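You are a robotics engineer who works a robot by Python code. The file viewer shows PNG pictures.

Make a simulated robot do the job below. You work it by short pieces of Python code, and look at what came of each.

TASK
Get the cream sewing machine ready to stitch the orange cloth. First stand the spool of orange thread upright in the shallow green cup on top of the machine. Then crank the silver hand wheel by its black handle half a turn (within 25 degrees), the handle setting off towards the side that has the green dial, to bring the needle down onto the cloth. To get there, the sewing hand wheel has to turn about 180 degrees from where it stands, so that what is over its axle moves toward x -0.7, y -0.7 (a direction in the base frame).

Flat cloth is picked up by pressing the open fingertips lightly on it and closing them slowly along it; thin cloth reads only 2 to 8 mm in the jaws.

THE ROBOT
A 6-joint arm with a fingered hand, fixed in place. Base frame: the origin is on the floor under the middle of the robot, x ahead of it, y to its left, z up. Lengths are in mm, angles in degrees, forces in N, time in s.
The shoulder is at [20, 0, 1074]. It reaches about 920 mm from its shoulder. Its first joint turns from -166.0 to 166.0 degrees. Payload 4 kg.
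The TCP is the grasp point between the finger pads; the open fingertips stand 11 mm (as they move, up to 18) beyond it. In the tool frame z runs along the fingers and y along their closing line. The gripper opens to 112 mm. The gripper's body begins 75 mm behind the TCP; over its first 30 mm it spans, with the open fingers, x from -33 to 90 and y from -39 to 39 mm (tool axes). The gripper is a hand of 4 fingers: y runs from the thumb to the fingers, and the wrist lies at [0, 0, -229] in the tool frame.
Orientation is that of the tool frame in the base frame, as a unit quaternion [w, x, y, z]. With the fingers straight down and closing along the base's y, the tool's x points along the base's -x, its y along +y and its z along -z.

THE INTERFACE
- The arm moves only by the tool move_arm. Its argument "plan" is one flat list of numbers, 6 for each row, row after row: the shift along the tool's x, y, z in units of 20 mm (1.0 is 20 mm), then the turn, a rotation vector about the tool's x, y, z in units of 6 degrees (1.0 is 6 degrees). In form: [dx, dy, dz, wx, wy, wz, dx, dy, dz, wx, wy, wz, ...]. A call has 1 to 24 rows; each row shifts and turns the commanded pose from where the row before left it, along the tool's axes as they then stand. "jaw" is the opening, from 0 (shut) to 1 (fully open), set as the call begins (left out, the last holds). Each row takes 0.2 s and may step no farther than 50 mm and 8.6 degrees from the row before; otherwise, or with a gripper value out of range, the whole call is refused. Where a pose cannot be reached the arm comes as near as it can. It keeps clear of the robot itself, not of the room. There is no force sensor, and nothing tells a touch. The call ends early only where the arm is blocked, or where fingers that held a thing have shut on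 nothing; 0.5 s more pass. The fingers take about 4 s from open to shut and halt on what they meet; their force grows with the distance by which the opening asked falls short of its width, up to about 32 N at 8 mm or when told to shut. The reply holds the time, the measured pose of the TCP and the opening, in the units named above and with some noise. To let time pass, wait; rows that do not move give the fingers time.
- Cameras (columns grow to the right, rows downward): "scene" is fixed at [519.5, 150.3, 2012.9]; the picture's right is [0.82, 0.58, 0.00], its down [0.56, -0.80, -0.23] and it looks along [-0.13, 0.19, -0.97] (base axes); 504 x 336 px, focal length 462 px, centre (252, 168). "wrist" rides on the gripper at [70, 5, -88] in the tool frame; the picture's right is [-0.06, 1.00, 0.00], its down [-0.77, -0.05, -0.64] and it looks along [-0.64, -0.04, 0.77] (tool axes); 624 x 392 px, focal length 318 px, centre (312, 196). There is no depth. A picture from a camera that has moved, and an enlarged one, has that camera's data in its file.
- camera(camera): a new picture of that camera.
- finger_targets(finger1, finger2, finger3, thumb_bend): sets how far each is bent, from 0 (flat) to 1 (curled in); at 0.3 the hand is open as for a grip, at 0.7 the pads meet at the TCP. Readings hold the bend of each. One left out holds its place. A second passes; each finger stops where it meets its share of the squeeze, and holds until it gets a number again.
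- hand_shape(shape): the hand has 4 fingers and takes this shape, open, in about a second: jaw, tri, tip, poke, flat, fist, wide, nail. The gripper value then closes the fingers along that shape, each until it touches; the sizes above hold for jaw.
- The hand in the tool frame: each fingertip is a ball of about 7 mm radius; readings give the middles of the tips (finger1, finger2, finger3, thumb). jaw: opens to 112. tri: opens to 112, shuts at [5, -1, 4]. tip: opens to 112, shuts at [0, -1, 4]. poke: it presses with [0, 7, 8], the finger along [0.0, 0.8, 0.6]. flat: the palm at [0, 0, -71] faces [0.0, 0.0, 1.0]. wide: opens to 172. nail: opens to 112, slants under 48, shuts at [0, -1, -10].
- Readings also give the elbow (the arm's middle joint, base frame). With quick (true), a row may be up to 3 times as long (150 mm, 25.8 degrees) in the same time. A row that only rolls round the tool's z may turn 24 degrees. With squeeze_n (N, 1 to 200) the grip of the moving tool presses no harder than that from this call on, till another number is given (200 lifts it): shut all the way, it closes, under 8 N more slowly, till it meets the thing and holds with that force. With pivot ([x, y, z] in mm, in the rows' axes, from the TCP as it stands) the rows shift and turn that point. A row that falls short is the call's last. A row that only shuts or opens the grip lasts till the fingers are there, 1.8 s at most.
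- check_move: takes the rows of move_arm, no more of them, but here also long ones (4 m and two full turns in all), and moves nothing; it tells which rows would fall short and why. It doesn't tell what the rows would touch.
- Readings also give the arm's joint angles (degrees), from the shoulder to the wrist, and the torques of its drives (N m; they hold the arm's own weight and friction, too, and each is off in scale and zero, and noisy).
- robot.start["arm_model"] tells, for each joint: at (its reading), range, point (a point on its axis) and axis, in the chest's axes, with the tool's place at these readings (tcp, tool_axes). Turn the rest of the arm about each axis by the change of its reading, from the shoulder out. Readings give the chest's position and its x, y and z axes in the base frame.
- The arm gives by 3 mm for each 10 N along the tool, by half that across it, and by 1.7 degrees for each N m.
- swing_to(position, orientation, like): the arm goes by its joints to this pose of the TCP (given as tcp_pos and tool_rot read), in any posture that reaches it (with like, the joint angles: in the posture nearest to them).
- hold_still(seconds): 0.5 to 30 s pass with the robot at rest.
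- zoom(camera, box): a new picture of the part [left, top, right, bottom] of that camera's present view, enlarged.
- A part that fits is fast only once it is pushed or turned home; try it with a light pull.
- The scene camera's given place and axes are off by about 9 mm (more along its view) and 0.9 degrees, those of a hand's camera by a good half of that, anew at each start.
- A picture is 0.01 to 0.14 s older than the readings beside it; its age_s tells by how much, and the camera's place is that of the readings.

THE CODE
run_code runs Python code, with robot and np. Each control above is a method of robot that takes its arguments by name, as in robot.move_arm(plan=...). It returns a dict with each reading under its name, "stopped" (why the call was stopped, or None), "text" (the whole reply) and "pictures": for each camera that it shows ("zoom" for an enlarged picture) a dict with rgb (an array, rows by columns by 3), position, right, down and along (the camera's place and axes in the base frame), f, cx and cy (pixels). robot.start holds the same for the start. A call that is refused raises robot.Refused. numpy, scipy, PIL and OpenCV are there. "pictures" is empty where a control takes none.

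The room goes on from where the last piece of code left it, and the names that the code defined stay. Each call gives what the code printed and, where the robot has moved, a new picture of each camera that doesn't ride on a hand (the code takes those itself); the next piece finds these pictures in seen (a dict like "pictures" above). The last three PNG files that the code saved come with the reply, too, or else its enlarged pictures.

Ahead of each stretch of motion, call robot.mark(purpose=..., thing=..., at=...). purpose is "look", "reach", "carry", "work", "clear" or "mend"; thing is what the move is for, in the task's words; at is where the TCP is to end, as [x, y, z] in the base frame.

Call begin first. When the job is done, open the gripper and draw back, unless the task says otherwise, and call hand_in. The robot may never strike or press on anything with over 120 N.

Request:
begin()

```text
The code runs in /workdir/runs/start0.
clock: 0.0
tcp_pos: [156.0, 288.4, 1353.4]
tool_rot: [0.0, -0.001, 1.0, 0.0]
grip_width: 111.9
shape: jaw
bend: [0.3, 0.3, 0.3, 0.3]
fingertips: [[19.2, 62.5, 5.3], [0.7, 61.9, 5.1], [-19.7, 61.6, 4.3], [0.2, -64.4, 3.5]]
joint angles: [-64.8, 0.2, 0.0, 73.5, 0.2, 106.3, -25.5]
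joint torques: [-0.28, -7.17, -0.53, -5.99, 0.07, -0.14, -0.14]
elbow: [35.9, 36.8, 1462.9]
chest position: [-0.0, -1.0, 1075.0]
chest axes: [[1.0, 0.0004, 0.0], [-0.0004, 1.0, 0.0], [0.0, 0.0, 1.0]]
at 0 s; pictures: scene
```

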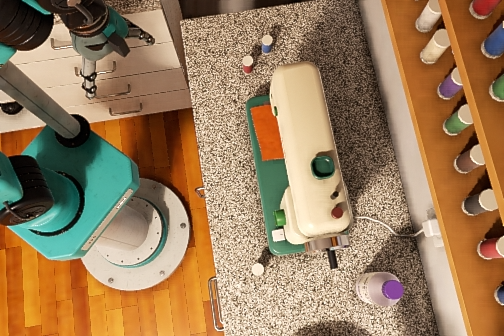

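```python
print(robot.start.keys()); print(robot.start['arm_model']); print(robot.start['text'])
from PIL import Image
def sv(p,name,scale=1):
    im=Image.fromarray(p['rgb'].astype('uint8'))
    if scale!=1: im=im.resize((int(im.width*scale),int(im.height*scale)),Image.LANCZOS)
    im.save(name)
sc=robot.start['pictures']['scene']
print({k:v for k,v in sc.items() if k!='rgb'})
z=robot.zoom(camera='scene',box=[170,0,504,336]); zp=z['pictures']['zoom']; print(zp['rgb'].shape,{k:v for k,v in zp.items() if k!='rgb'})
sv(zp,'a.png')
w=robot.camera(camera='wrist'); wp=w['pictures']['wrist']; sv(wp,'b.png')
print({k:v for k,v in wp.items() if k!='rgb'})
sv(sc,'c.png',3)
```

```text
dict_keys(['stopped', 'text', 'clock', 'tcp_pos', 'tool_rot', 'grip_width', 'shape', 'bend', 'fingertips', 'joint angles', 'joint torques', 'elbow', 'chest position', 'chest axes', 'pictures', 'arm_model'])
{'at': [-64.79, 0.24, 0.0, 73.46, 0.23, 106.27, -25.47], 'range': [[-164.0, 164.0], [-84.0, 118.0], [0.0, 0.0], [2.0, 147.0], [-84.0, 84.0], [-115.0, 115.0], [-172.0, 172.0]], 'point': [[20.0, 0.0, -164.7], [20.0, 0.0, 0.0], [20.2, 0.4, 116.5], [36.6, 35.2, 388.3], [123.6, 220.2, 486.9], [155.7, 287.5, 508.7], [155.6, 287.5, 438.7]], 'axis': [[0.0, 0.0, -1.0], [-0.9048, 0.4259, 0.0], [0.0, 0.0, 0.0], [-0.9048, 0.4259, 0.0], [0.1195, 0.2539, -0.9598], [-0.9031, 0.4294, 0.0011], [-0.0008, 0.0009, -1.0]], 'slides': [False, False, False, False, False, False, False], 'tcp': [155.5, 287.7, 280.0], 'tool_axes': [[-1.0, -0.0008, 0.0008], [-0.0008, 1.0, 0.0009], [-0.0008, 0.0009, -1.0]]}
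clock: 0.0
tcp_pos: [156.0, 288.4, 1353.4]
tool_rot: [0.0, -0.001, 1.0, 0.0]
grip_width: 111.9
shape: jaw
bend: [0.3, 0.3, 0.3, 0.3]
fingertips: [[19.2, 62.5, 5.3], [0.7, 61.9, 5.1], [-19.7, 61.6, 4.3], [0.2, -64.4, 3.5]]
joint angles: [-64.8, 0.2, 0.0, 73.5, 0.2, 106.3, -25.5]
joint torques: [-0.28, -7.17, -0.53, -5.99, 0.07, -0.14, -0.14]
elbow: [35.9, 36.8, 1462.9]
chest position: [-0.0, -1.0, 1075.0]
chest axes: [[1.0, 0.0004, 0.0], [-0.0004, 1.0, 0.0], [0.0, 0.0, 1.0]]
{'position': array([ 519.5,  150.3, 2012.9]), 'right': array([0.8172, 0.5764, 0.    ]), 'down': array([ 0.5614, -0.7959, -0.2267]), 'along': array([-0.1306,  0.1852, -0.974 ]), 'f': 461.6, 'cx': 252.0, 'cy': 168.0, 'age_s': 0.096}
(336, 504, 3) {'position': array([ 519.5,  150.3, 2012.9]), 'right': array([0.8172, 0.5764, 0.    ]), 'down': array([ 0.5614, -0.7959, -0.2267]), 'along': array([-0.1306,  0.1852, -0.974 ]), 'f': 461.6, 'cx': 252.0, 'cy': 168.0, 'age_s': 0.096}
{'position': array([  84.2,  292.3, 1441.4]), 'right': array([0.0632, 0.998 , 0.0015]), 'down': array([ 0.7658, -0.0494,  0.6412]), 'along': array([ 0.64  , -0.0394, -0.7674]), 'f': 318.1, 'cx': 312.0, 'cy': 196.0, 'age_s': 0.022}
at 0 s; pictures: a.png, b.png, c.png
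```

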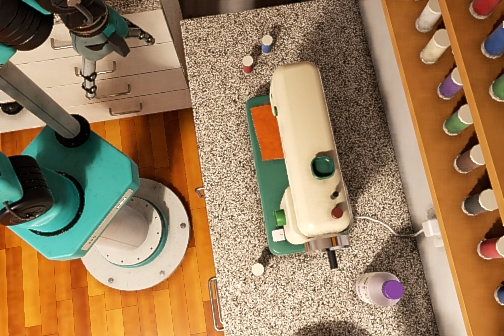

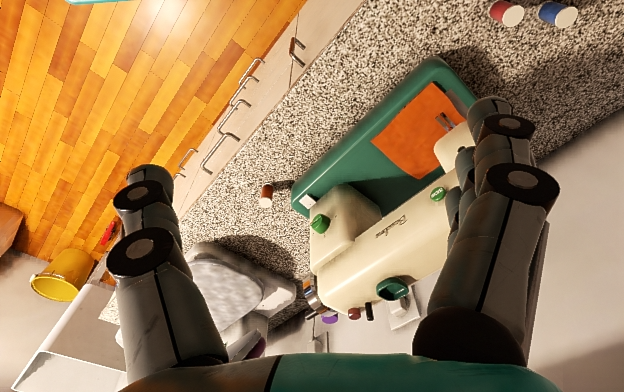

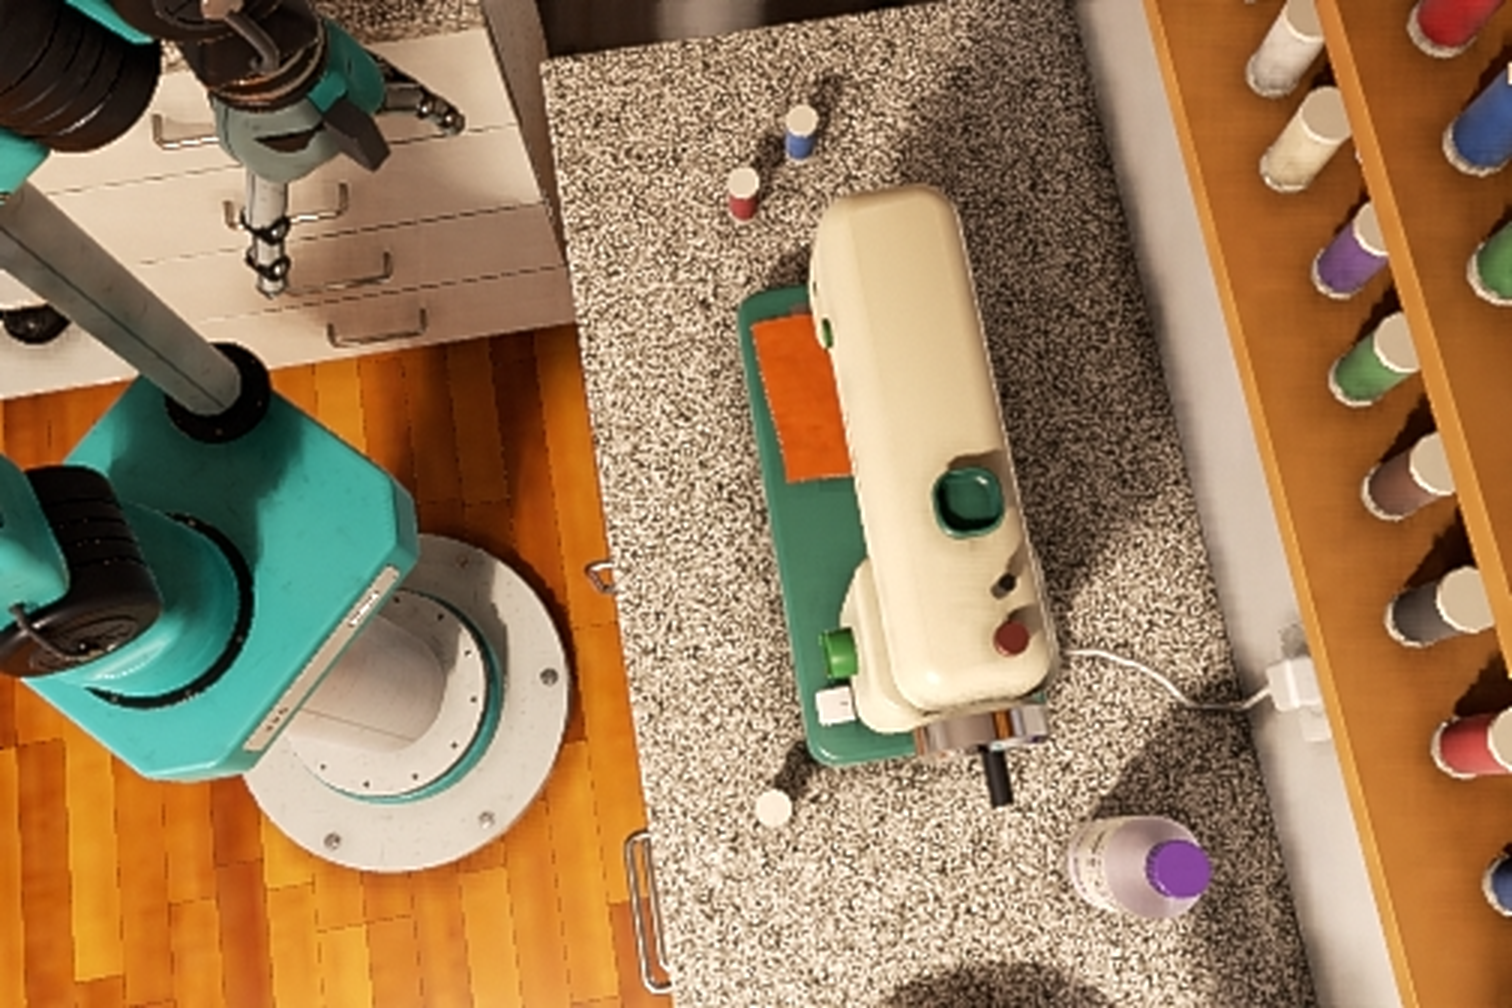

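```python
def zm(cam,box,name=None,scale=2):
    z=robot.zoom(camera=cam,box=box); p=z['pictures']['zoom']
    if name: sv(p,name,scale)
    print(p['rgb'].shape,{k:v for k,v in p.items() if k!='rgb'})
    return p
s1=zm('scene',[240,190,384,286],'a.png')
w1=zm('wrist',[240,170,450,340],'b.png')
s2=zm('scene',[280,140,364,196],'c.png')
```

```text
(336, 504, 3) {'position': array([ 519.5,  150.3, 2012.9]), 'right': array([0.8172, 0.5764, 0.    ]), 'down': array([ 0.5614, -0.7959, -0.2267]), 'along': array([-0.1306,  0.1852, -0.974 ]), 'f': 1615.5, 'cx': 42.0, 'cy': -77.0, 'age_s': 0.096}
(392, 624, 3) {'position': array([  84.2,  292.3, 1441.4]), 'right': array([0.0632, 0.998 , 0.0015]), 'down': array([ 0.7658, -0.0494,  0.6412]), 'along': array([ 0.64  , -0.0394, -0.7674]), 'f': 733.6, 'cx': 235.9, 'cy': 60.0, 'age_s': 0.022}
(336, 504, 3) {'position': array([ 519.5,  150.3, 2012.9]), 'right': array([0.8172, 0.5764, 0.    ]), 'down': array([ 0.5614, -0.7959, -0.2267]), 'along': array([-0.1306,  0.1852, -0.974 ]), 'f': 2769.5, 'cx': -168.0, 'cy': 168.0, 'age_s': 0.096}
at 0 s; pictures: a.png, b.png, c.png
```

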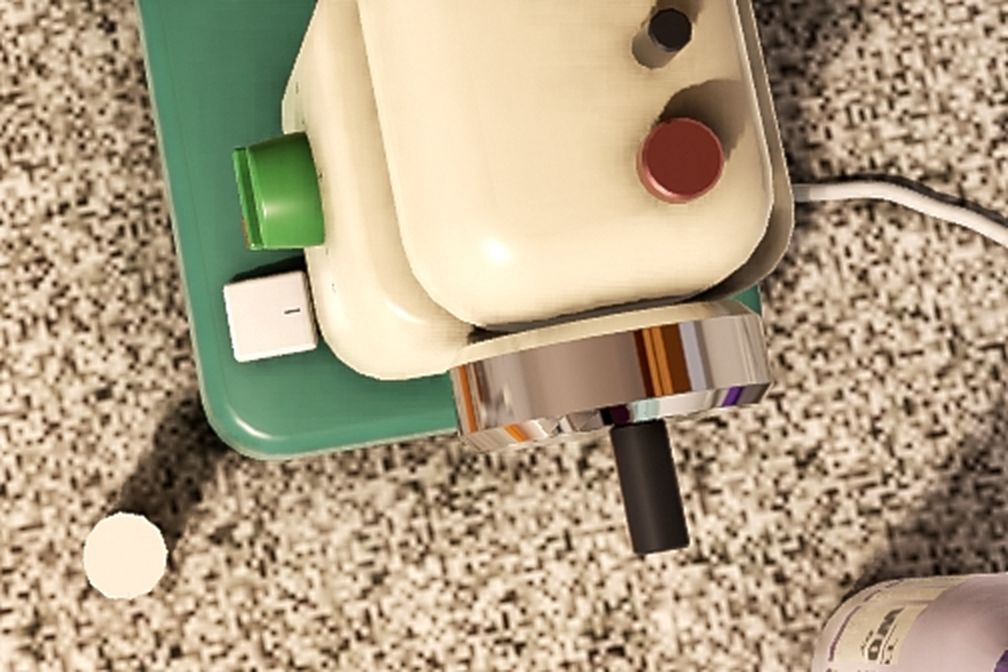

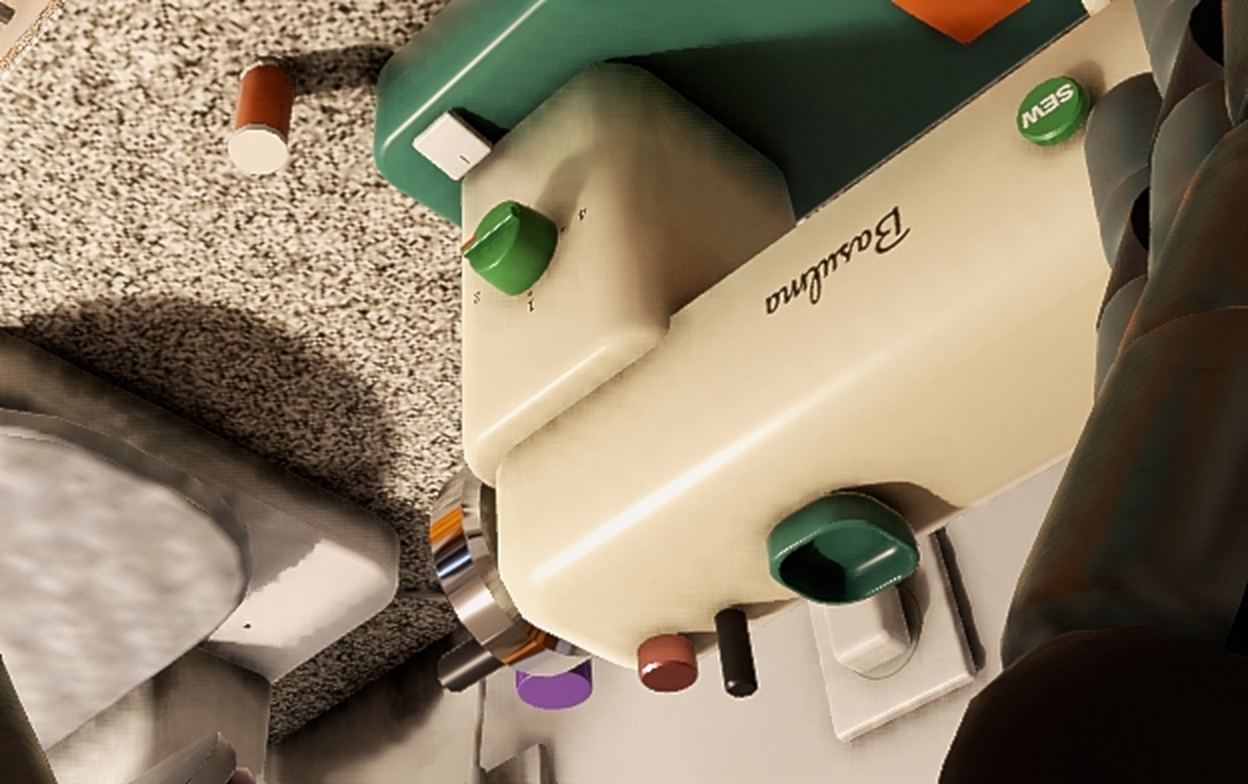

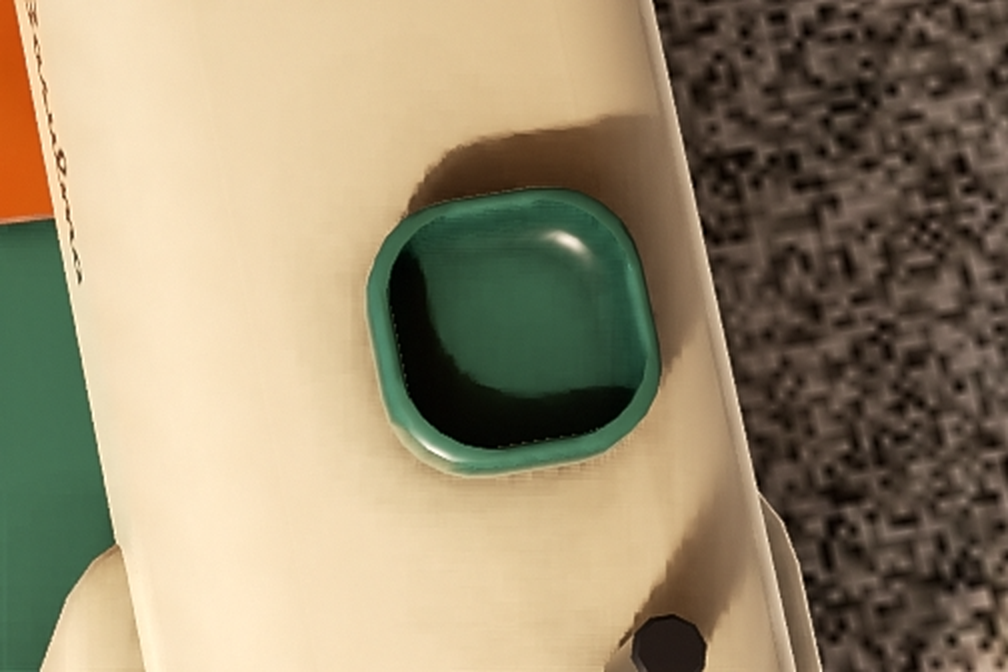

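```python
def ray(p,u,v,s=1):
    u=u/s; v=v/s
    d=np.array(p['along'])+np.array(p['right'])*(u-p['cx'])/p['f']+np.array(p['down'])*(v-p['cy'])/p['f']
    return np.array(p['position'],float), d/np.linalg.norm(d)
def tri(*rs):
    A=np.zeros((3,3));b=np.zeros(3)
    for o,d in rs:
        M=np.eye(3)-np.outer(d,d);A+=M;b+=M@o
    x=np.linalg.solve(A,b)
    return x,[round(float(np.linalg.norm(np.cross(x-o,d))),1) for o,d in rs]
def atz(r,z):
    o,d=r; return o+d*(z-o[2])/d[2]
def proj(p,X,s=1):
    d=np.array(X)-p['position']; z=d@p['along']
    return np.array([p['cx']+p['f']*(d@p['right'])/z,p['cy']+p['f']*(d@p['down'])/z])*s
np.set_printoptions(precision=1,suppress=True)
print('spool top',tri(ray(s1,125,555,2),ray(w1,258,149,2)))
print('red btn',tri(ray(s1,683,157,2),ray(w1,668,675,2)))
print('pin',tri(ray(s1,670,30,2),ray(w1,741,688,2)))
print('switch',tri(ray(s1,270,316,2),ray(w1,452,146,2)))
print('cup',tri(ray(s2,514,325,2),ray(w1,845,562,2)))
print('handle tip',tri(ray(s1,662,547,2),ray(w1,449,673,2)))
print('red spool',tri(ray(sc,743,182,3),ray(wp,513,16)))
print('blue spool',tri(ray(sc,801,119,3),ray(wp,566,17)))
print('cap',tri(ray(sc,1180,868,3),ray(w1,555,692,2)))
w2=zm('wrist',[235,175,315,225],'a.png')
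w3=zm('wrist',[280,270,384,335],'b.png')
w4=zm('wrist',[380,0,624,153],'c.png')
```

```text
spool top (array([522.2, 167.8, 930. ]), [1.4, 1.4])
red btn (array([ 583.4,  333.3, 1162.4]), [1.0, 1.0])
pin (array([ 561.3,  355.7, 1180.4]), [0.7, 0.7])
switch (array([517.2, 258.1, 940.3]), [1.5, 1.5])
cup (array([ 514. ,  389.7, 1163.4]), [0.7, 0.7])
handle tip (array([ 638.2,  249.4, 1127.6]), [1.0, 1.0])
red spool (array([199.3, 584. , 913. ]), [1.8, 1.8])
blue spool (array([205.8, 662.8, 911.9]), [1.4, 1.4])
cap (array([ 763.8,  290.3, 1068.1]), [0.6, 0.6])
(392, 624, 3) {'position': array([  84.2,  292.3, 1441.4]), 'right': array([0.1, 1. , 0. ]), 'down': array([ 0.8, -0. ,  0.6]), 'along': array([ 0.6, -0. , -0.8]), 'f': 2481.4, 'cx': 600.6, 'cy': 164.8, 'age_s': 0.022}
(392, 624, 3) {'position': array([  84.2,  292.3, 1441.4]), 'right': array([0.1, 1. , 0. ]), 'down': array([ 0.8, -0. ,  0.6]), 'along': array([ 0.6, -0. , -0.8]), 'f': 1908.8, 'cx': 192.0, 'cy': -443.0, 'age_s': 0.022}
(392, 624, 3) {'position': array([  84.2,  292.3, 1441.4]), 'right': array([0.1, 1. , 0. ]), 'down': array([ 0.8, -0. ,  0.6]), 'along': array([ 0.6, -0. , -0.8]), 'f': 813.6, 'cx': -173.9, 'cy': 501.2, 'age_s': 0.022}
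at 0 s; pictures: a.png, b.png, c.png
```

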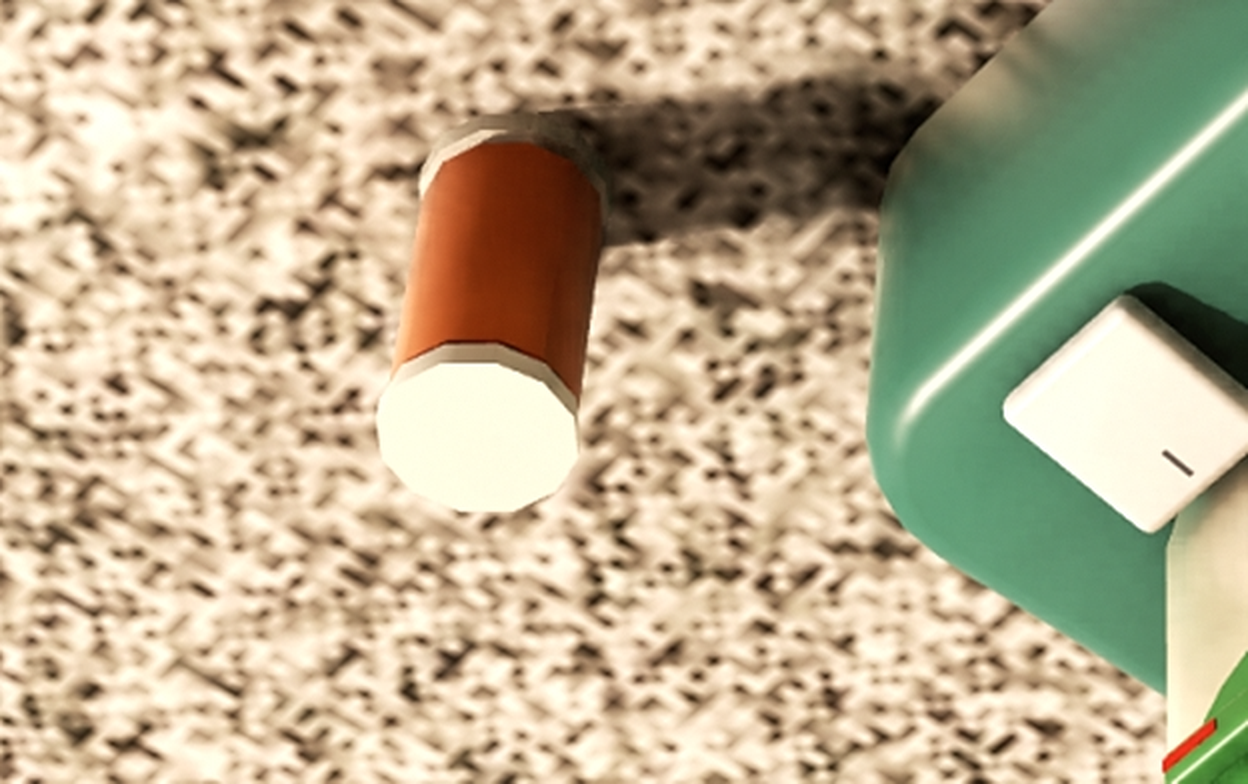

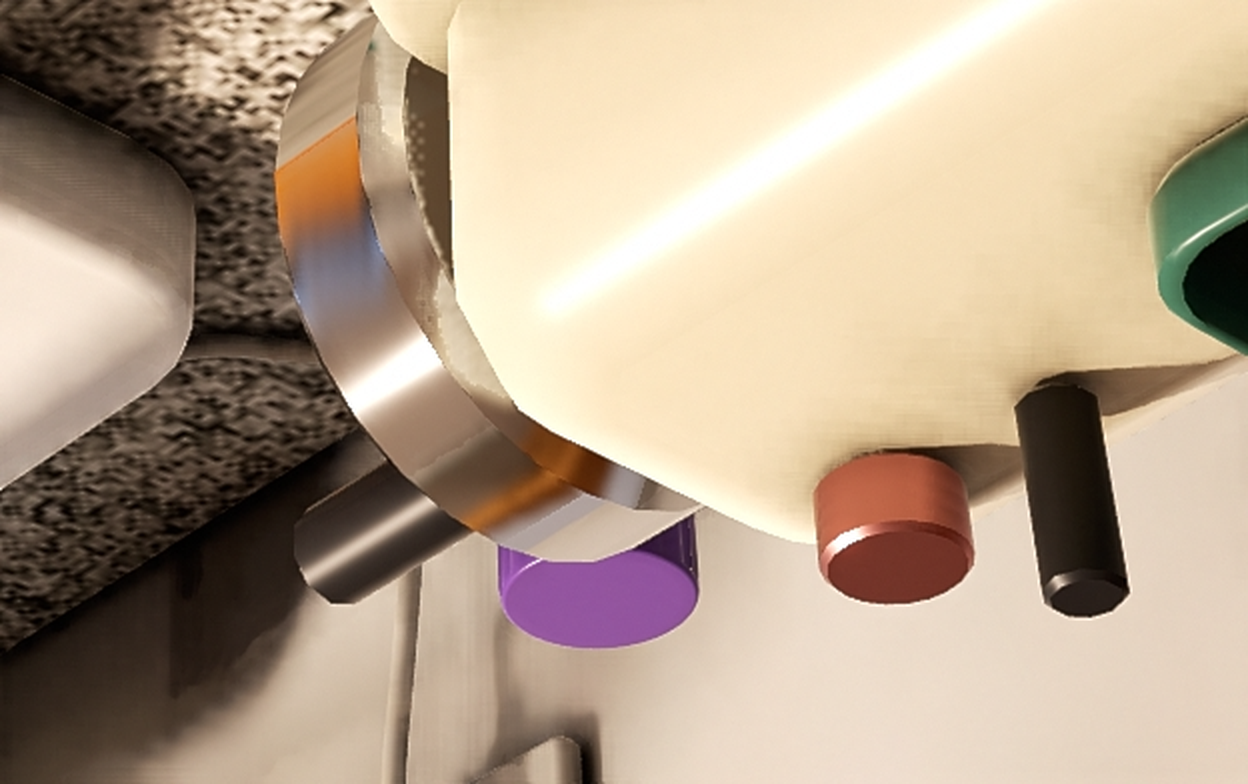

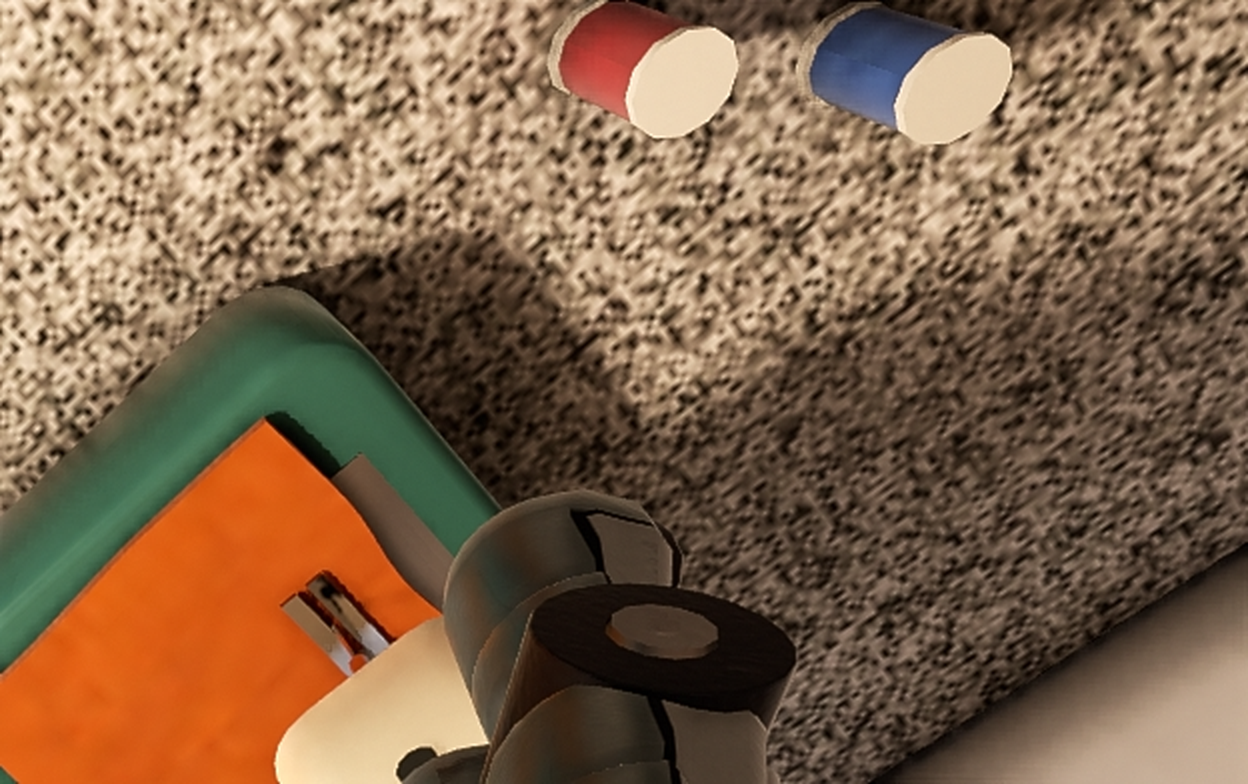

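```python
w5=zm('wrist',[90,220,364,392],'a.png')
s3=zm('scene',[40,0,190,100],'b.png')
s4=zm('scene',[290,222,374,278],'c.png')
print(atz(ray(sc,541,62,3),860),atz(ray(sc,672,1000,3),860))
print('wall',atz(ray(sc,1072,30,3),860),atz(ray(sc,1312,1000,3),860))
# spool base
for z in (860,870,880): print(atz(ray(w2,512,190,2),z))
print(atz(ray(w2,478,436,2),930), 200/2/2481.4*np.dot(np.array([522,168,930])-w2['position'],w2['along']))
```

```text
(392, 624, 3) {'position': array([  84.2,  292.3, 1441.4]), 'right': array([0.1, 1. , 0. ]), 'down': array([ 0.8, -0. ,  0.6]), 'along': array([ 0.6, -0. , -0.8]), 'f': 724.5, 'cx': 505.6, 'cy': -54.4, 'age_s': 0.022}
(336, 504, 3) {'position': array([ 519.5,  150.3, 2012.9]), 'right': array([0.8, 0.6, 0. ]), 'down': array([ 0.6, -0.8, -0.2]), 'along': array([-0.1,  0.2, -1. ]), 'f': 1550.9, 'cx': 712.3, 'cy': 564.5, 'age_s': 0.096}
(336, 504, 3) {'position': array([ 519.5,  150.3, 2012.9]), 'right': array([0.8, 0.6, 0. ]), 'down': array([ 0.6, -0.8, -0.2]), 'along': array([-0.1,  0.2, -1. ]), 'f': 2769.5, 'cx': -228.0, 'cy': -324.0, 'age_s': 0.096}
[-38.8 597.5 860. ] [542.3   3.  860. ]
wall [344.2 908.  860. ] [955. 294. 860.]
[535.4 161.6 860. ]
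[527.6 163.9 870. ]
[519.9 166.1 880. ]
[523.2 166.2 930. ] 27.304657854437018
at 0 s; pictures: a.png, b.png, c.png
```

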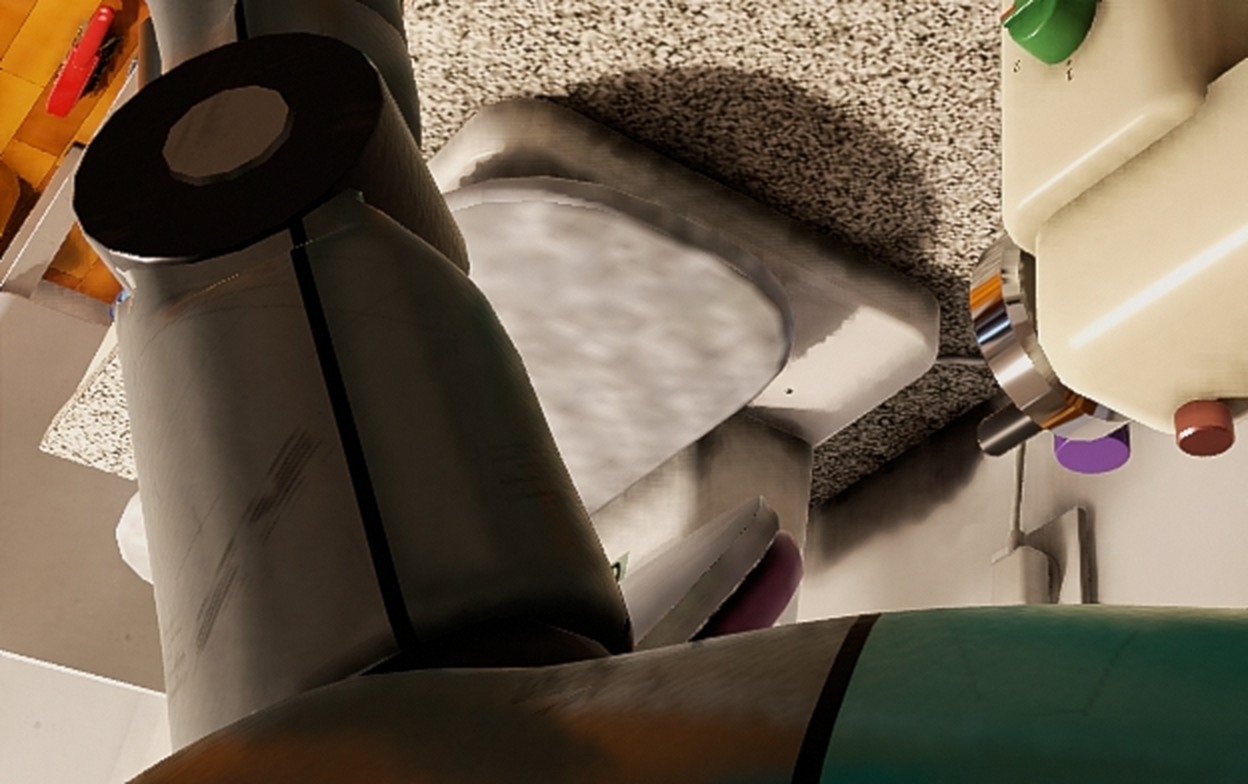

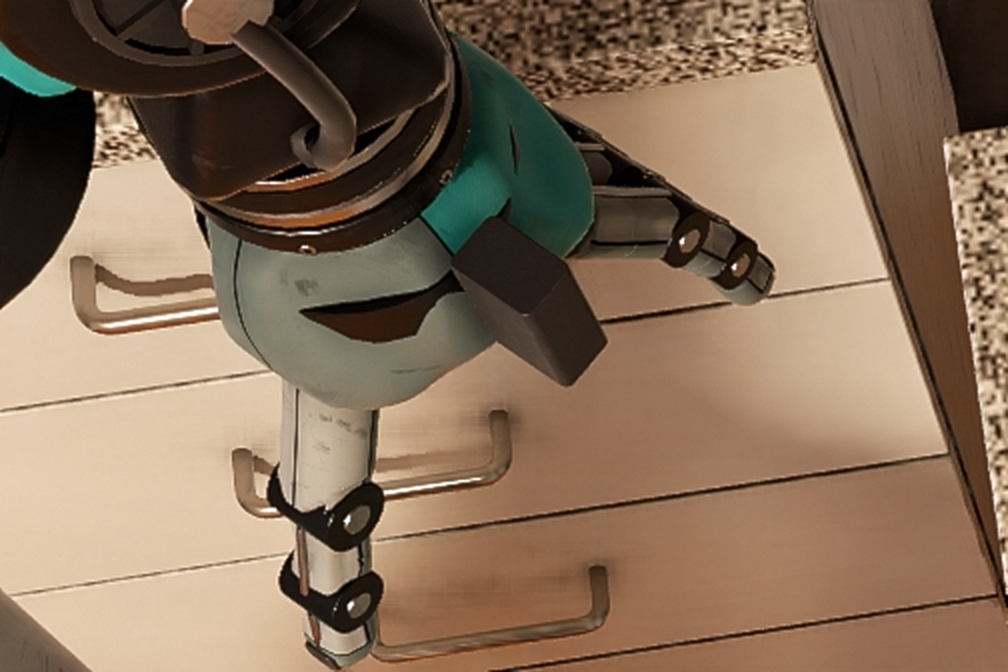

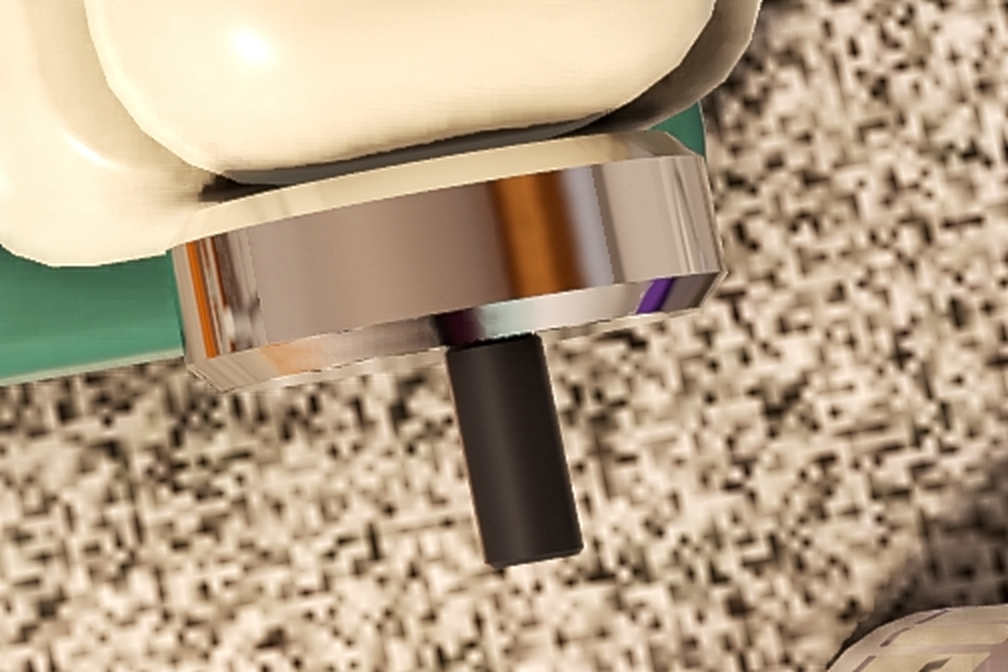

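```python
from scipy.spatial.transform import Rotation as Rot, Slerp
from scipy.optimize import least_squares
am=robot.start['arm_model']; CH=np.array([0,0,1074.])
def fk(q,pts=False):
    R=np.eye(3);t=np.zeros(3);P=[]
    for i in range(7):
        ax=np.array(am['axis'][i]);p=np.array(am['point'][i])
        P.append(R@p+t+CH)
        if np.linalg.norm(ax)<.5: continue
        Ri=Rot.from_rotvec(ax/np.linalg.norm(ax)*np.radians(q[i]-am['at'][i])).as_matrix()
        t=R@(p-Ri@p)+t; R=R@Ri
    T=R@np.array(am['tcp'])+t+CH; RR=R@np.array(am['tool_axes']).T
    return (T,RR,P) if pts else (T,RR)
idx=[0,1,3,4,5,6]; rng=np.array(am['range'])[idx]
def ik(p,R,q0=None):
    q0=np.array(am['at'] if q0 is None else q0,float)
    def f(x):
        q=np.zeros(7);q[idx]=x;T,RR=fk(q)
        return np.r_[T-p,Rot.from_matrix(RR@R.T).as_rotvec()*300]
    s=least_squares(f,np.clip(q0[idx],rng[:,0]+.1,rng[:,1]-.1),bounds=(rng[:,0],rng[:,1]))
    q=np.zeros(7);q[idx]=s.x
    return q,round(float(np.linalg.norm(s.fun)),1)
A=np.array([1,-1,0])/2**.5; F=np.array([-1,-1,0])/2**.5; Z=np.array([0,0,1.])
def af(p): return np.array([p@A,p@F,p[2]])
def fa(a,f,z): return a*A+f*F+z*Z
def Rlean(az,th):
    az,th=np.radians([az,th]);h=np.array([np.cos(az),np.sin(az),0])
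    z=h*np.sin(th)-Z*np.cos(th); y=np.cross(Z,h); x=np.cross(y,z)
    return np.c_[x,y,z]
for az in (38,50,60):
  for th in (15,20,25):
    print(az,th,ik(np.array([522,167,912.]),Rlean(az,th)),ik(np.array([514,390,1225.]),Rlean(az,th)))
def Rh(phi,psi):
    phi,psi=np.radians([phi,psi]); u=-F*np.cos(phi)-Z*np.sin(phi)
    z=u*np.cos(psi)-A*np.sin(psi); x=-A*np.cos(psi)-u*np.sin(psi); return np.c_[x,np.cross(z,x),z]
for psi in (15,30,40,50):
  for phi in (0,20,40,60):
    print(psi,phi,[ik(fa(263,f,z),Rh(phi,psi),[-10,30,0,60,-30,50,0]) for f,z in ((-625,1128),(-587,1095),(-618,1060))])
print('base corner',[af(atz(ray(s1,u,v,2),905)) for u,v in ((143,20),(202,400),(225,445),(275,462),(450,437))])
print('appliance',[af(atz(ray(w5,u,v,2),872)) for u,v in ((520,100),(935,295))])
```

```text
38 15 (array([ -15. ,   38.1,    0. ,  106.5,   -6.2,   21.4, -110. ]), 0.0) (array([-37.3,  41.7,   0. ,  34.7,  -7.8,  88.6, -82.9]), 0.0)
38 20 (array([ -13.7,   37.1,    0. ,  110.7,   -8.3,   13.8, -111. ]), 0.0) (array([-38.4,  35.5,   0. ,  48. ,   0.6,  76.5, -90.2]), 0.0)
38 25 (array([ -12.3,   36.5,    0. ,  114.5,  -10.6,    6. , -112.4]), 0.0) (array([-38.4,  31. ,   0. ,  57.6,   0.4,  66.4, -90. ]), 0.0)
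50 15 (array([ -13.1,   38.8,    0. ,  105.1,   -9.8,   23.7, -122. ]), 0.0) (array([-34.6,  39.7,   0. ,  39.7, -24.2,  84. , -80.8]), 13.4)
50 20 (array([ -11.2,   38. ,    0. ,  108.7,  -13. ,   17. , -123.2]), 0.0) (array([-32. ,  39.4,   0. ,  40. , -35.5,  79.5, -72. ]), 0.3)
50 25 (array([  -9.1,   37.7,    0. ,  112.2,  -16.3,   10.3, -125.1]), 0.0) (array([-33.6,  32.2,   0. ,  55.4, -18. ,  67.3, -88.3]), 0.0)
60 15 (array([ -11.8,   39.5,    0. ,  103.5,  -12.4,   26.3, -131.6]), 0.0) (array([-32.6,  39. ,   0. ,  42. , -33.9,  81.1, -82.7]), 22.9)
60 20 (array([  -9.4,   39.1,    0. ,  106.6,  -16.4,   20.6, -132.9]), 0.0) (array([-30.1,  39.1,   0. ,  41.6, -43.7,  76.6, -75.2]), 10.9)
60 25 (array([  -7. ,   39. ,    0. ,  109.4,  -20.4,   15. , -134.7]), 0.0) (array([-29.3,  36.3,   0. ,  47.6, -39.2,  70. , -80.8]), 0.0)
15 0 [(array([  1.9,  48.2,   0. ,  95.4, -72.4, -22.3, -50.1]), 0.0), (array([  5.6,  50.3,   0. , 103.6, -78.7, -21.8, -61.7]), 0.0), (array([  2.7,  56.2,   0. ,  97. , -76.9, -24.2, -60.4]), 0.0)]
15 20 [(array([ -0.4,  39.5,   0. ,  91.2, -55.4,  -3. , -29.2]), 0.0), (array([  3.1,  39.5,   0. , 100.8, -58.6,  -6.1, -38.7]), 0.0), (array([  0.3,  45.3,   0. ,  96.1, -56.8,  -8.6, -38.5]), 0.0)]
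15 40 [(array([ -4. ,  38.3,   0. ,  77.2, -47.8,  23.1, -11.8]), 0.0), (array([ -1.2,  35.8,   0. ,  89.7, -47.1,  17.4, -20.6]), 0.0), (array([ -3.7,  41.4,   0. ,  85.7, -45. ,  15.2, -20.7]), 0.0)]
15 60 [(array([ -6.6,  50.6,   0. ,  41.5, -63.7,  55.9,  20.7]), 0.0), (array([ -5.5,  40.2,   0. ,  69.8, -46.4,  45.6,  -2.8]), 0.0), (array([ -7.7,  45.9,   0. ,  65.3, -44.1,  44.3,  -3.2]), 0.0)]
30 0 [(array([  4.4,  56.6,   0. ,  75.3, -82.1,  -7.1, -41.4]), 0.0), (array([  7.3,  56. ,   0. ,  86.2, -84. ,  -6. , -51.8]), 7.1), (array([  5. ,  63.1,   0. ,  77.7, -83.6,  -7.7, -50.4]), 0.0)]
30 20 [(array([  3.2,  50.4,   0. ,  70.9, -72.3,   9.4, -21. ]), 0.0), (array([  6.3,  49. ,   0. ,  83.2, -73.1,   8. , -32. ]), 0.0), (array([  3.6,  54.9,   0. ,  77.3, -71.3,   6.4, -31.4]), 0.0)]
30 40 [(array([  0.7,  53.3,   0. ,  50.3, -74.2,  31.1,   7. ]), 0.0), (array([  3.3,  47.5,   0. ,  70.8, -68.6,  27.2,  -9.3]), 0.0), (array([  0.8,  53.3,   0. ,  65.2, -66.6,  26.1,  -9. ]), 0.0)]
30 60 [(array([ -2.3,  57.6,   0. ,  33. , -83.8,  47.4,  34.6]), 36.1), (array([ -0. ,  56.9,   0. ,  40.2, -84. ,  48.2,  28.7]), 9.7), (array([ -2.1,  63.2,   0. ,  32.9, -82.3,  47.9,  29.6]), 13.7)]
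40 0 [(array([  3.6,  60.1,   0. ,  63.3, -84. ,  -0.7, -33.3]), 27.6), (array([  6.3,  57.4,   0. ,  77.7, -84. ,   0.8, -45.2]), 38.6), (array([  4.1,  65.1,   0. ,  67.3, -84. ,  -0.5, -42.3]), 30.1)]
40 20 [(array([  3.8,  60.1,   0. ,  50.6, -84. ,  14.2,  -8.5]), 6.1), (array([  6.9,  57.3,   0. ,  66.2, -84. ,  14.5, -21.6]), 2.5), (array([  4.5,  64.6,   0. ,  56.2, -83.2,  13.7, -18.6]), 0.0)]
40 40 [(array([  1.7,  59.2,   0. ,  41.6, -84. ,  28.9,  14. ]), 24.1), (array([  4.5,  57.3,   0. ,  53. , -84. ,  29.6,   4.2]), 7.5), (array([  2.3,  65.1,   0. ,  41.8, -84. ,  29.2,   8.3]), 7.2)]
40 60 [(array([ -1. ,  56.7,   0. ,  41.3, -84. ,  41. ,  29.3]), 62.3), (array([  1.3,  56. ,   0. ,  48.9, -84. ,  42.4,  22.7]), 39.5), (array([ -0.6,  62.8,   0. ,  40. , -84. ,  41.9,  25.4]), 41.3)]
50 0 [(array([  2.1,  60.9,   0. ,  58.6, -84. ,   3.1, -30.1]), 69.2), (array([  4.9,  57.9,   0. ,  73.4, -84. ,   5.8, -42.3]), 75.4), (array([  2.9,  65.6,   0. ,  62.7, -84. ,   4.3, -39. ]), 68.2)]
50 20 [(array([  2.6,  59.3,   0. ,  54.4, -84. ,  14.1, -11.1]), 53.2), (array([  5.4,  57.2,   0. ,  67.2, -84. ,  16. , -22.3]), 48.8), (array([  3.4,  64.6,   0. ,  57. , -84. ,  14.9, -19. ]), 44.2)]
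50 40 [(array([  1.5,  57.9,   0. ,  49.7, -84. ,  25.4,   8.4]), 63.5), (array([  4.1,  56.6,   0. ,  59.9, -84. ,  27.2,  -0.8]), 49.9), (array([  2.2,  63.6,   0. ,  50.4, -84. ,  26.4,   2.3]), 48.2)]
50 60 [(array([ -0.3,  56.2,   0. ,  48.7, -84. ,  35.5,  24.8]), 92.4), (array([  2. ,  55.5,   0. ,  56.3, -84. ,  37.6,  17.8]), 73.0), (array([  0.2,  62. ,   0. ,  48.1, -84. ,  36.8,  20.2]), 73.1)]
base corner [array([  71.8, -527.2,  905. ]), array([ 203.6, -524.1,  905. ]), array([ 219.7, -529.1,  905. ]), array([ 228.1, -544.7,  905. ]), array([ 230. , -604.4,  905. ])]
appliance [array([ 516.7, -471.3,  872. ]), array([ 506.4, -775.3,  872. ])]
at 0 s; pictures: none, as the robot has not moved
```

```python
def q2R(q): return Rot.from_quat([q[1],q[2],q[3],q[0]]).as_matrix()
cmd={'p':np.array(robot.start['tcp_pos'],float),'R':q2R(robot.start['tool_rot'])}
def rows_of(poses,p=None,R=None):
    p=cmd['p'] if p is None else p; R=cmd['R'] if R is None else R; out=[]
    for p2,R2 in poses:
        d=R.T@(p2-p); w=np.degrees(Rot.from_matrix(R.T@R2).as_rotvec())
        assert np.linalg.norm(d)<49.9 and np.linalg.norm(w)<8.55,(d,w)
        out+=list(d/20)+list(w/6); p,R=p2,R2
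    return [float(x) for x in out]
def ease(n,a=.25):
    t=(np.arange(n)+.5)/n; v=np.minimum(1,np.minimum(t,1-t)/a+.05); s=np.cumsum(v); return s/s[-1]
def bez(ctrl,R2,n):
    from math import comb
    C=[cmd['p']]+[np.array(c,float) for c in ctrl]; k=len(C)-1
    ts=np.linspace(0,1,400); P=sum(np.outer(comb(k,i)*ts**i*(1-ts)**(k-i),C[i]) for i in range(k+1))
    L=np.r_[0,np.cumsum(np.linalg.norm(np.diff(P,axis=0),axis=1))]; L/=max(L[-1],1e-9)
    sl=Slerp([0,1],Rot.from_matrix([cmd['R'],R2]))
    return [(np.array([np.interp(s,L,P[:,j]) for j in range(3)]),sl(min(s,1)).as_matrix()) for s in ease(n)]
def go(poses,**kw):
    global last
    r=robot.move_arm(plan=rows_of(poses),**kw); last=r
    cmd['p'],cmd['R']=poses[-1]
    print(r['text']); print('stopped',r['stopped'],'err',np.array(r['tcp_pos'])-cmd['p'],np.degrees(Rot.from_matrix(q2R(r['tool_rot'])@cmd['R'].T).as_rotvec()))
    return r
Rs=Rlean(50,22)
ps=bez([[340,200,1300],[440,160,1150]],Rs,13)
print(robot.check_move(plan=rows_of(ps))['text'])
robot.mark(purpose='reach',thing='spool of orange thread',at=[522,167,912])
r=go(ps,jaw=0.58)
wA=robot.camera(camera='wrist')['pictures']['wrist']; sv(wA,'a.png',2)
```

```text
would fall short: row 6, 7, 8, 9, 10, 11, 12, 13 (row 6: joint 4 at its end (1 is at the shoulder); short by 24.0 mm and 3.0 degrees; another posture of the arm reaches the last pose)
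fingertips at the last pose, as now bent (base frame): [[382.0, 187.0, 1139.0], [393.0, 200.0, 1146.0], [404.0, 214.0, 1153.0], [489.0, 119.0, 1147.0]]
clock: 2.5
tcp_pos: [282.8, 228.2, 1301.7]
tool_rot: [0.068, -0.172, 0.982, 0.032]
grip_width: 64.9
shape: jaw
bend: [0.47, 0.47, 0.47, 0.47]
fingertips: [[19.6, 39.9, 4.0], [0.1, 39.2, 4.1], [-18.9, 39.8, 3.8], [-1.0, -41.1, 3.3]]
joint angles: [-27.2, 5.9, 0.0, 75.9, -81.3, 88.7, -1.3]
joint torques: [-0.19, -8.68, -0.33, -5.52, 0.27, -0.16, -0.17]
elbow: [89.7, 32.0, 1456.4]
out of reach, approached as far as the arm can: row 6 (row 6: joint 4 at its end (1 is at the shoulder); short by 19.0 mm and 3.0 degrees)
joints allow a turn about the tool's z of: [170.0, -170.0]
chest position: [-0.0, -1.0, 1075.0]
chest axes: [[1.0, 0.0, 0.0], [0.0, 1.0, 0.0], [0.0, 0.0, 1.0]]
stopped None err [-157.2   68.2  151.7] [ -6.1  12.6 -29.5]
at 2 s; pictures: scene, a.png
```

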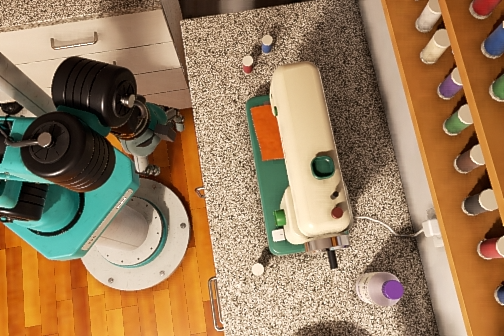

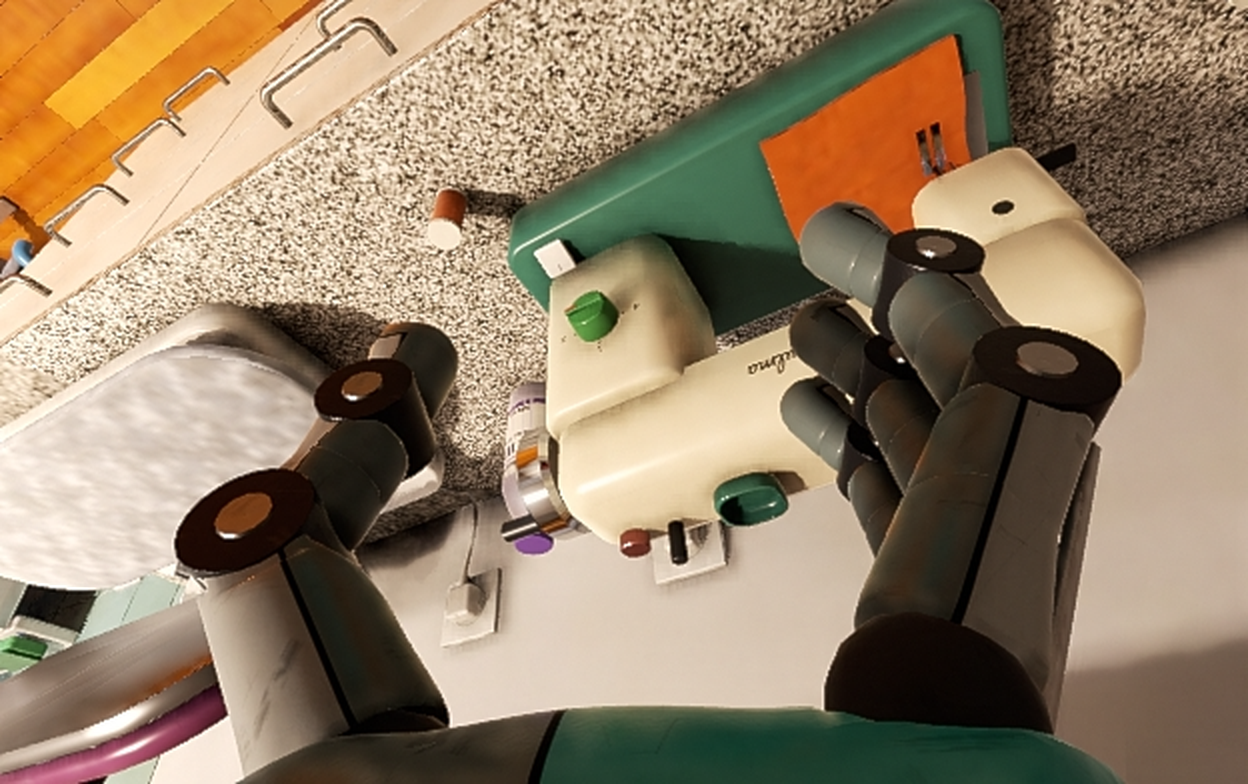

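```python
rA=r
wA1=zm('wrist',[240,200,400,300],'a.png'); wA2=zm('wrist',[200,80,320,180],'b.png');wA3=zm('wrist',[420,30,524,115],'c.png')
q0=np.array(r['joint angles']); print(fk(q0)[0],r['tcp_pos'])
Rs=Rlean(50,25)
q1,e=ik(np.array([460,150,1130.]),Rs,[-10,20,0,100,-15,40,-120]);print(q1,e)
for s in np.linspace(0,1,9):
    T,RR=fk(q0+(q1-q0)*s);print(T,af(T),RR[:,2]*100)
print(ik(np.array([522,167,912.]),Rs,q1))
```

```text
(392, 624, 3) {'position': array([ 206.1,  200.3, 1378.4]), 'right': array([-0.3,  1. ,  0.1]), 'down': array([0.7, 0.2, 0.7]), 'along': array([ 0.7,  0.2, -0.7]), 'f': 1240.7, 'cx': 280.8, 'cy': -14.6, 'age_s': 0.024}
(392, 624, 3) {'position': array([ 206.1,  200.3, 1378.4]), 'right': array([-0.3,  1. ,  0.1]), 'down': array([0.7, 0.2, 0.7]), 'along': array([ 0.7,  0.2, -0.7]), 'f': 1247.1, 'cx': 515.8, 'cy': 454.7, 'age_s': 0.024}
(392, 624, 3) {'position': array([ 206.1,  200.3, 1378.4]), 'right': array([-0.3,  1. ,  0.1]), 'down': array([0.7, 0.2, 0.7]), 'along': array([ 0.7,  0.2, -0.7]), 'f': 1467.1, 'cx': -425.9, 'cy': 765.6, 'age_s': 0.024}
[ 283.5  227.6 1300.9] [282.8, 228.2, 1301.7]
[  -7.    10.6    0.   108.6  -22.    39.8 -115.6] 0.0
[ 283.5  227.6 1300.9] [  39.6 -361.4 1300.9] [ 12.    8.7 -98.9]
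[ 291.2  238.  1282.2] [  37.6 -374.2 1282.2] [  3.6  15.3 -98.8]
[ 305.6  246.1 1264.3] [  42.  -390.1 1264.3] [ -1.2  22.6 -97.4]
[ 326.2  250.  1246.1] [  53.9 -407.4 1246.1] [ -2.5  29.7 -95.5]
[ 351.8  247.4 1226.4] [  73.8 -423.7 1226.4] [ -0.4  35.5 -93.5]
[ 380.4  236.9 1204.9] [ 101.5 -436.5 1204.9] [  4.5  39.2 -91.9]
[ 409.8  217.3 1181.3] [ 136.1 -443.4 1181.3] [ 11.4  40.2 -90.9]
[ 437.2  188.2 1156.1] [ 176.  -442.2 1156.1] [ 19.3  37.9 -90.5]
[ 460.  150. 1130.] [ 219.2 -431.3 1130. ] [ 27.2  32.4 -90.6]
(array([  -9.1,   37.7,    0. ,  112.2,  -16.3,   10.3, -125.1]), 0.0)
at 2 s; pictures: a.png, b.png, c.png
```

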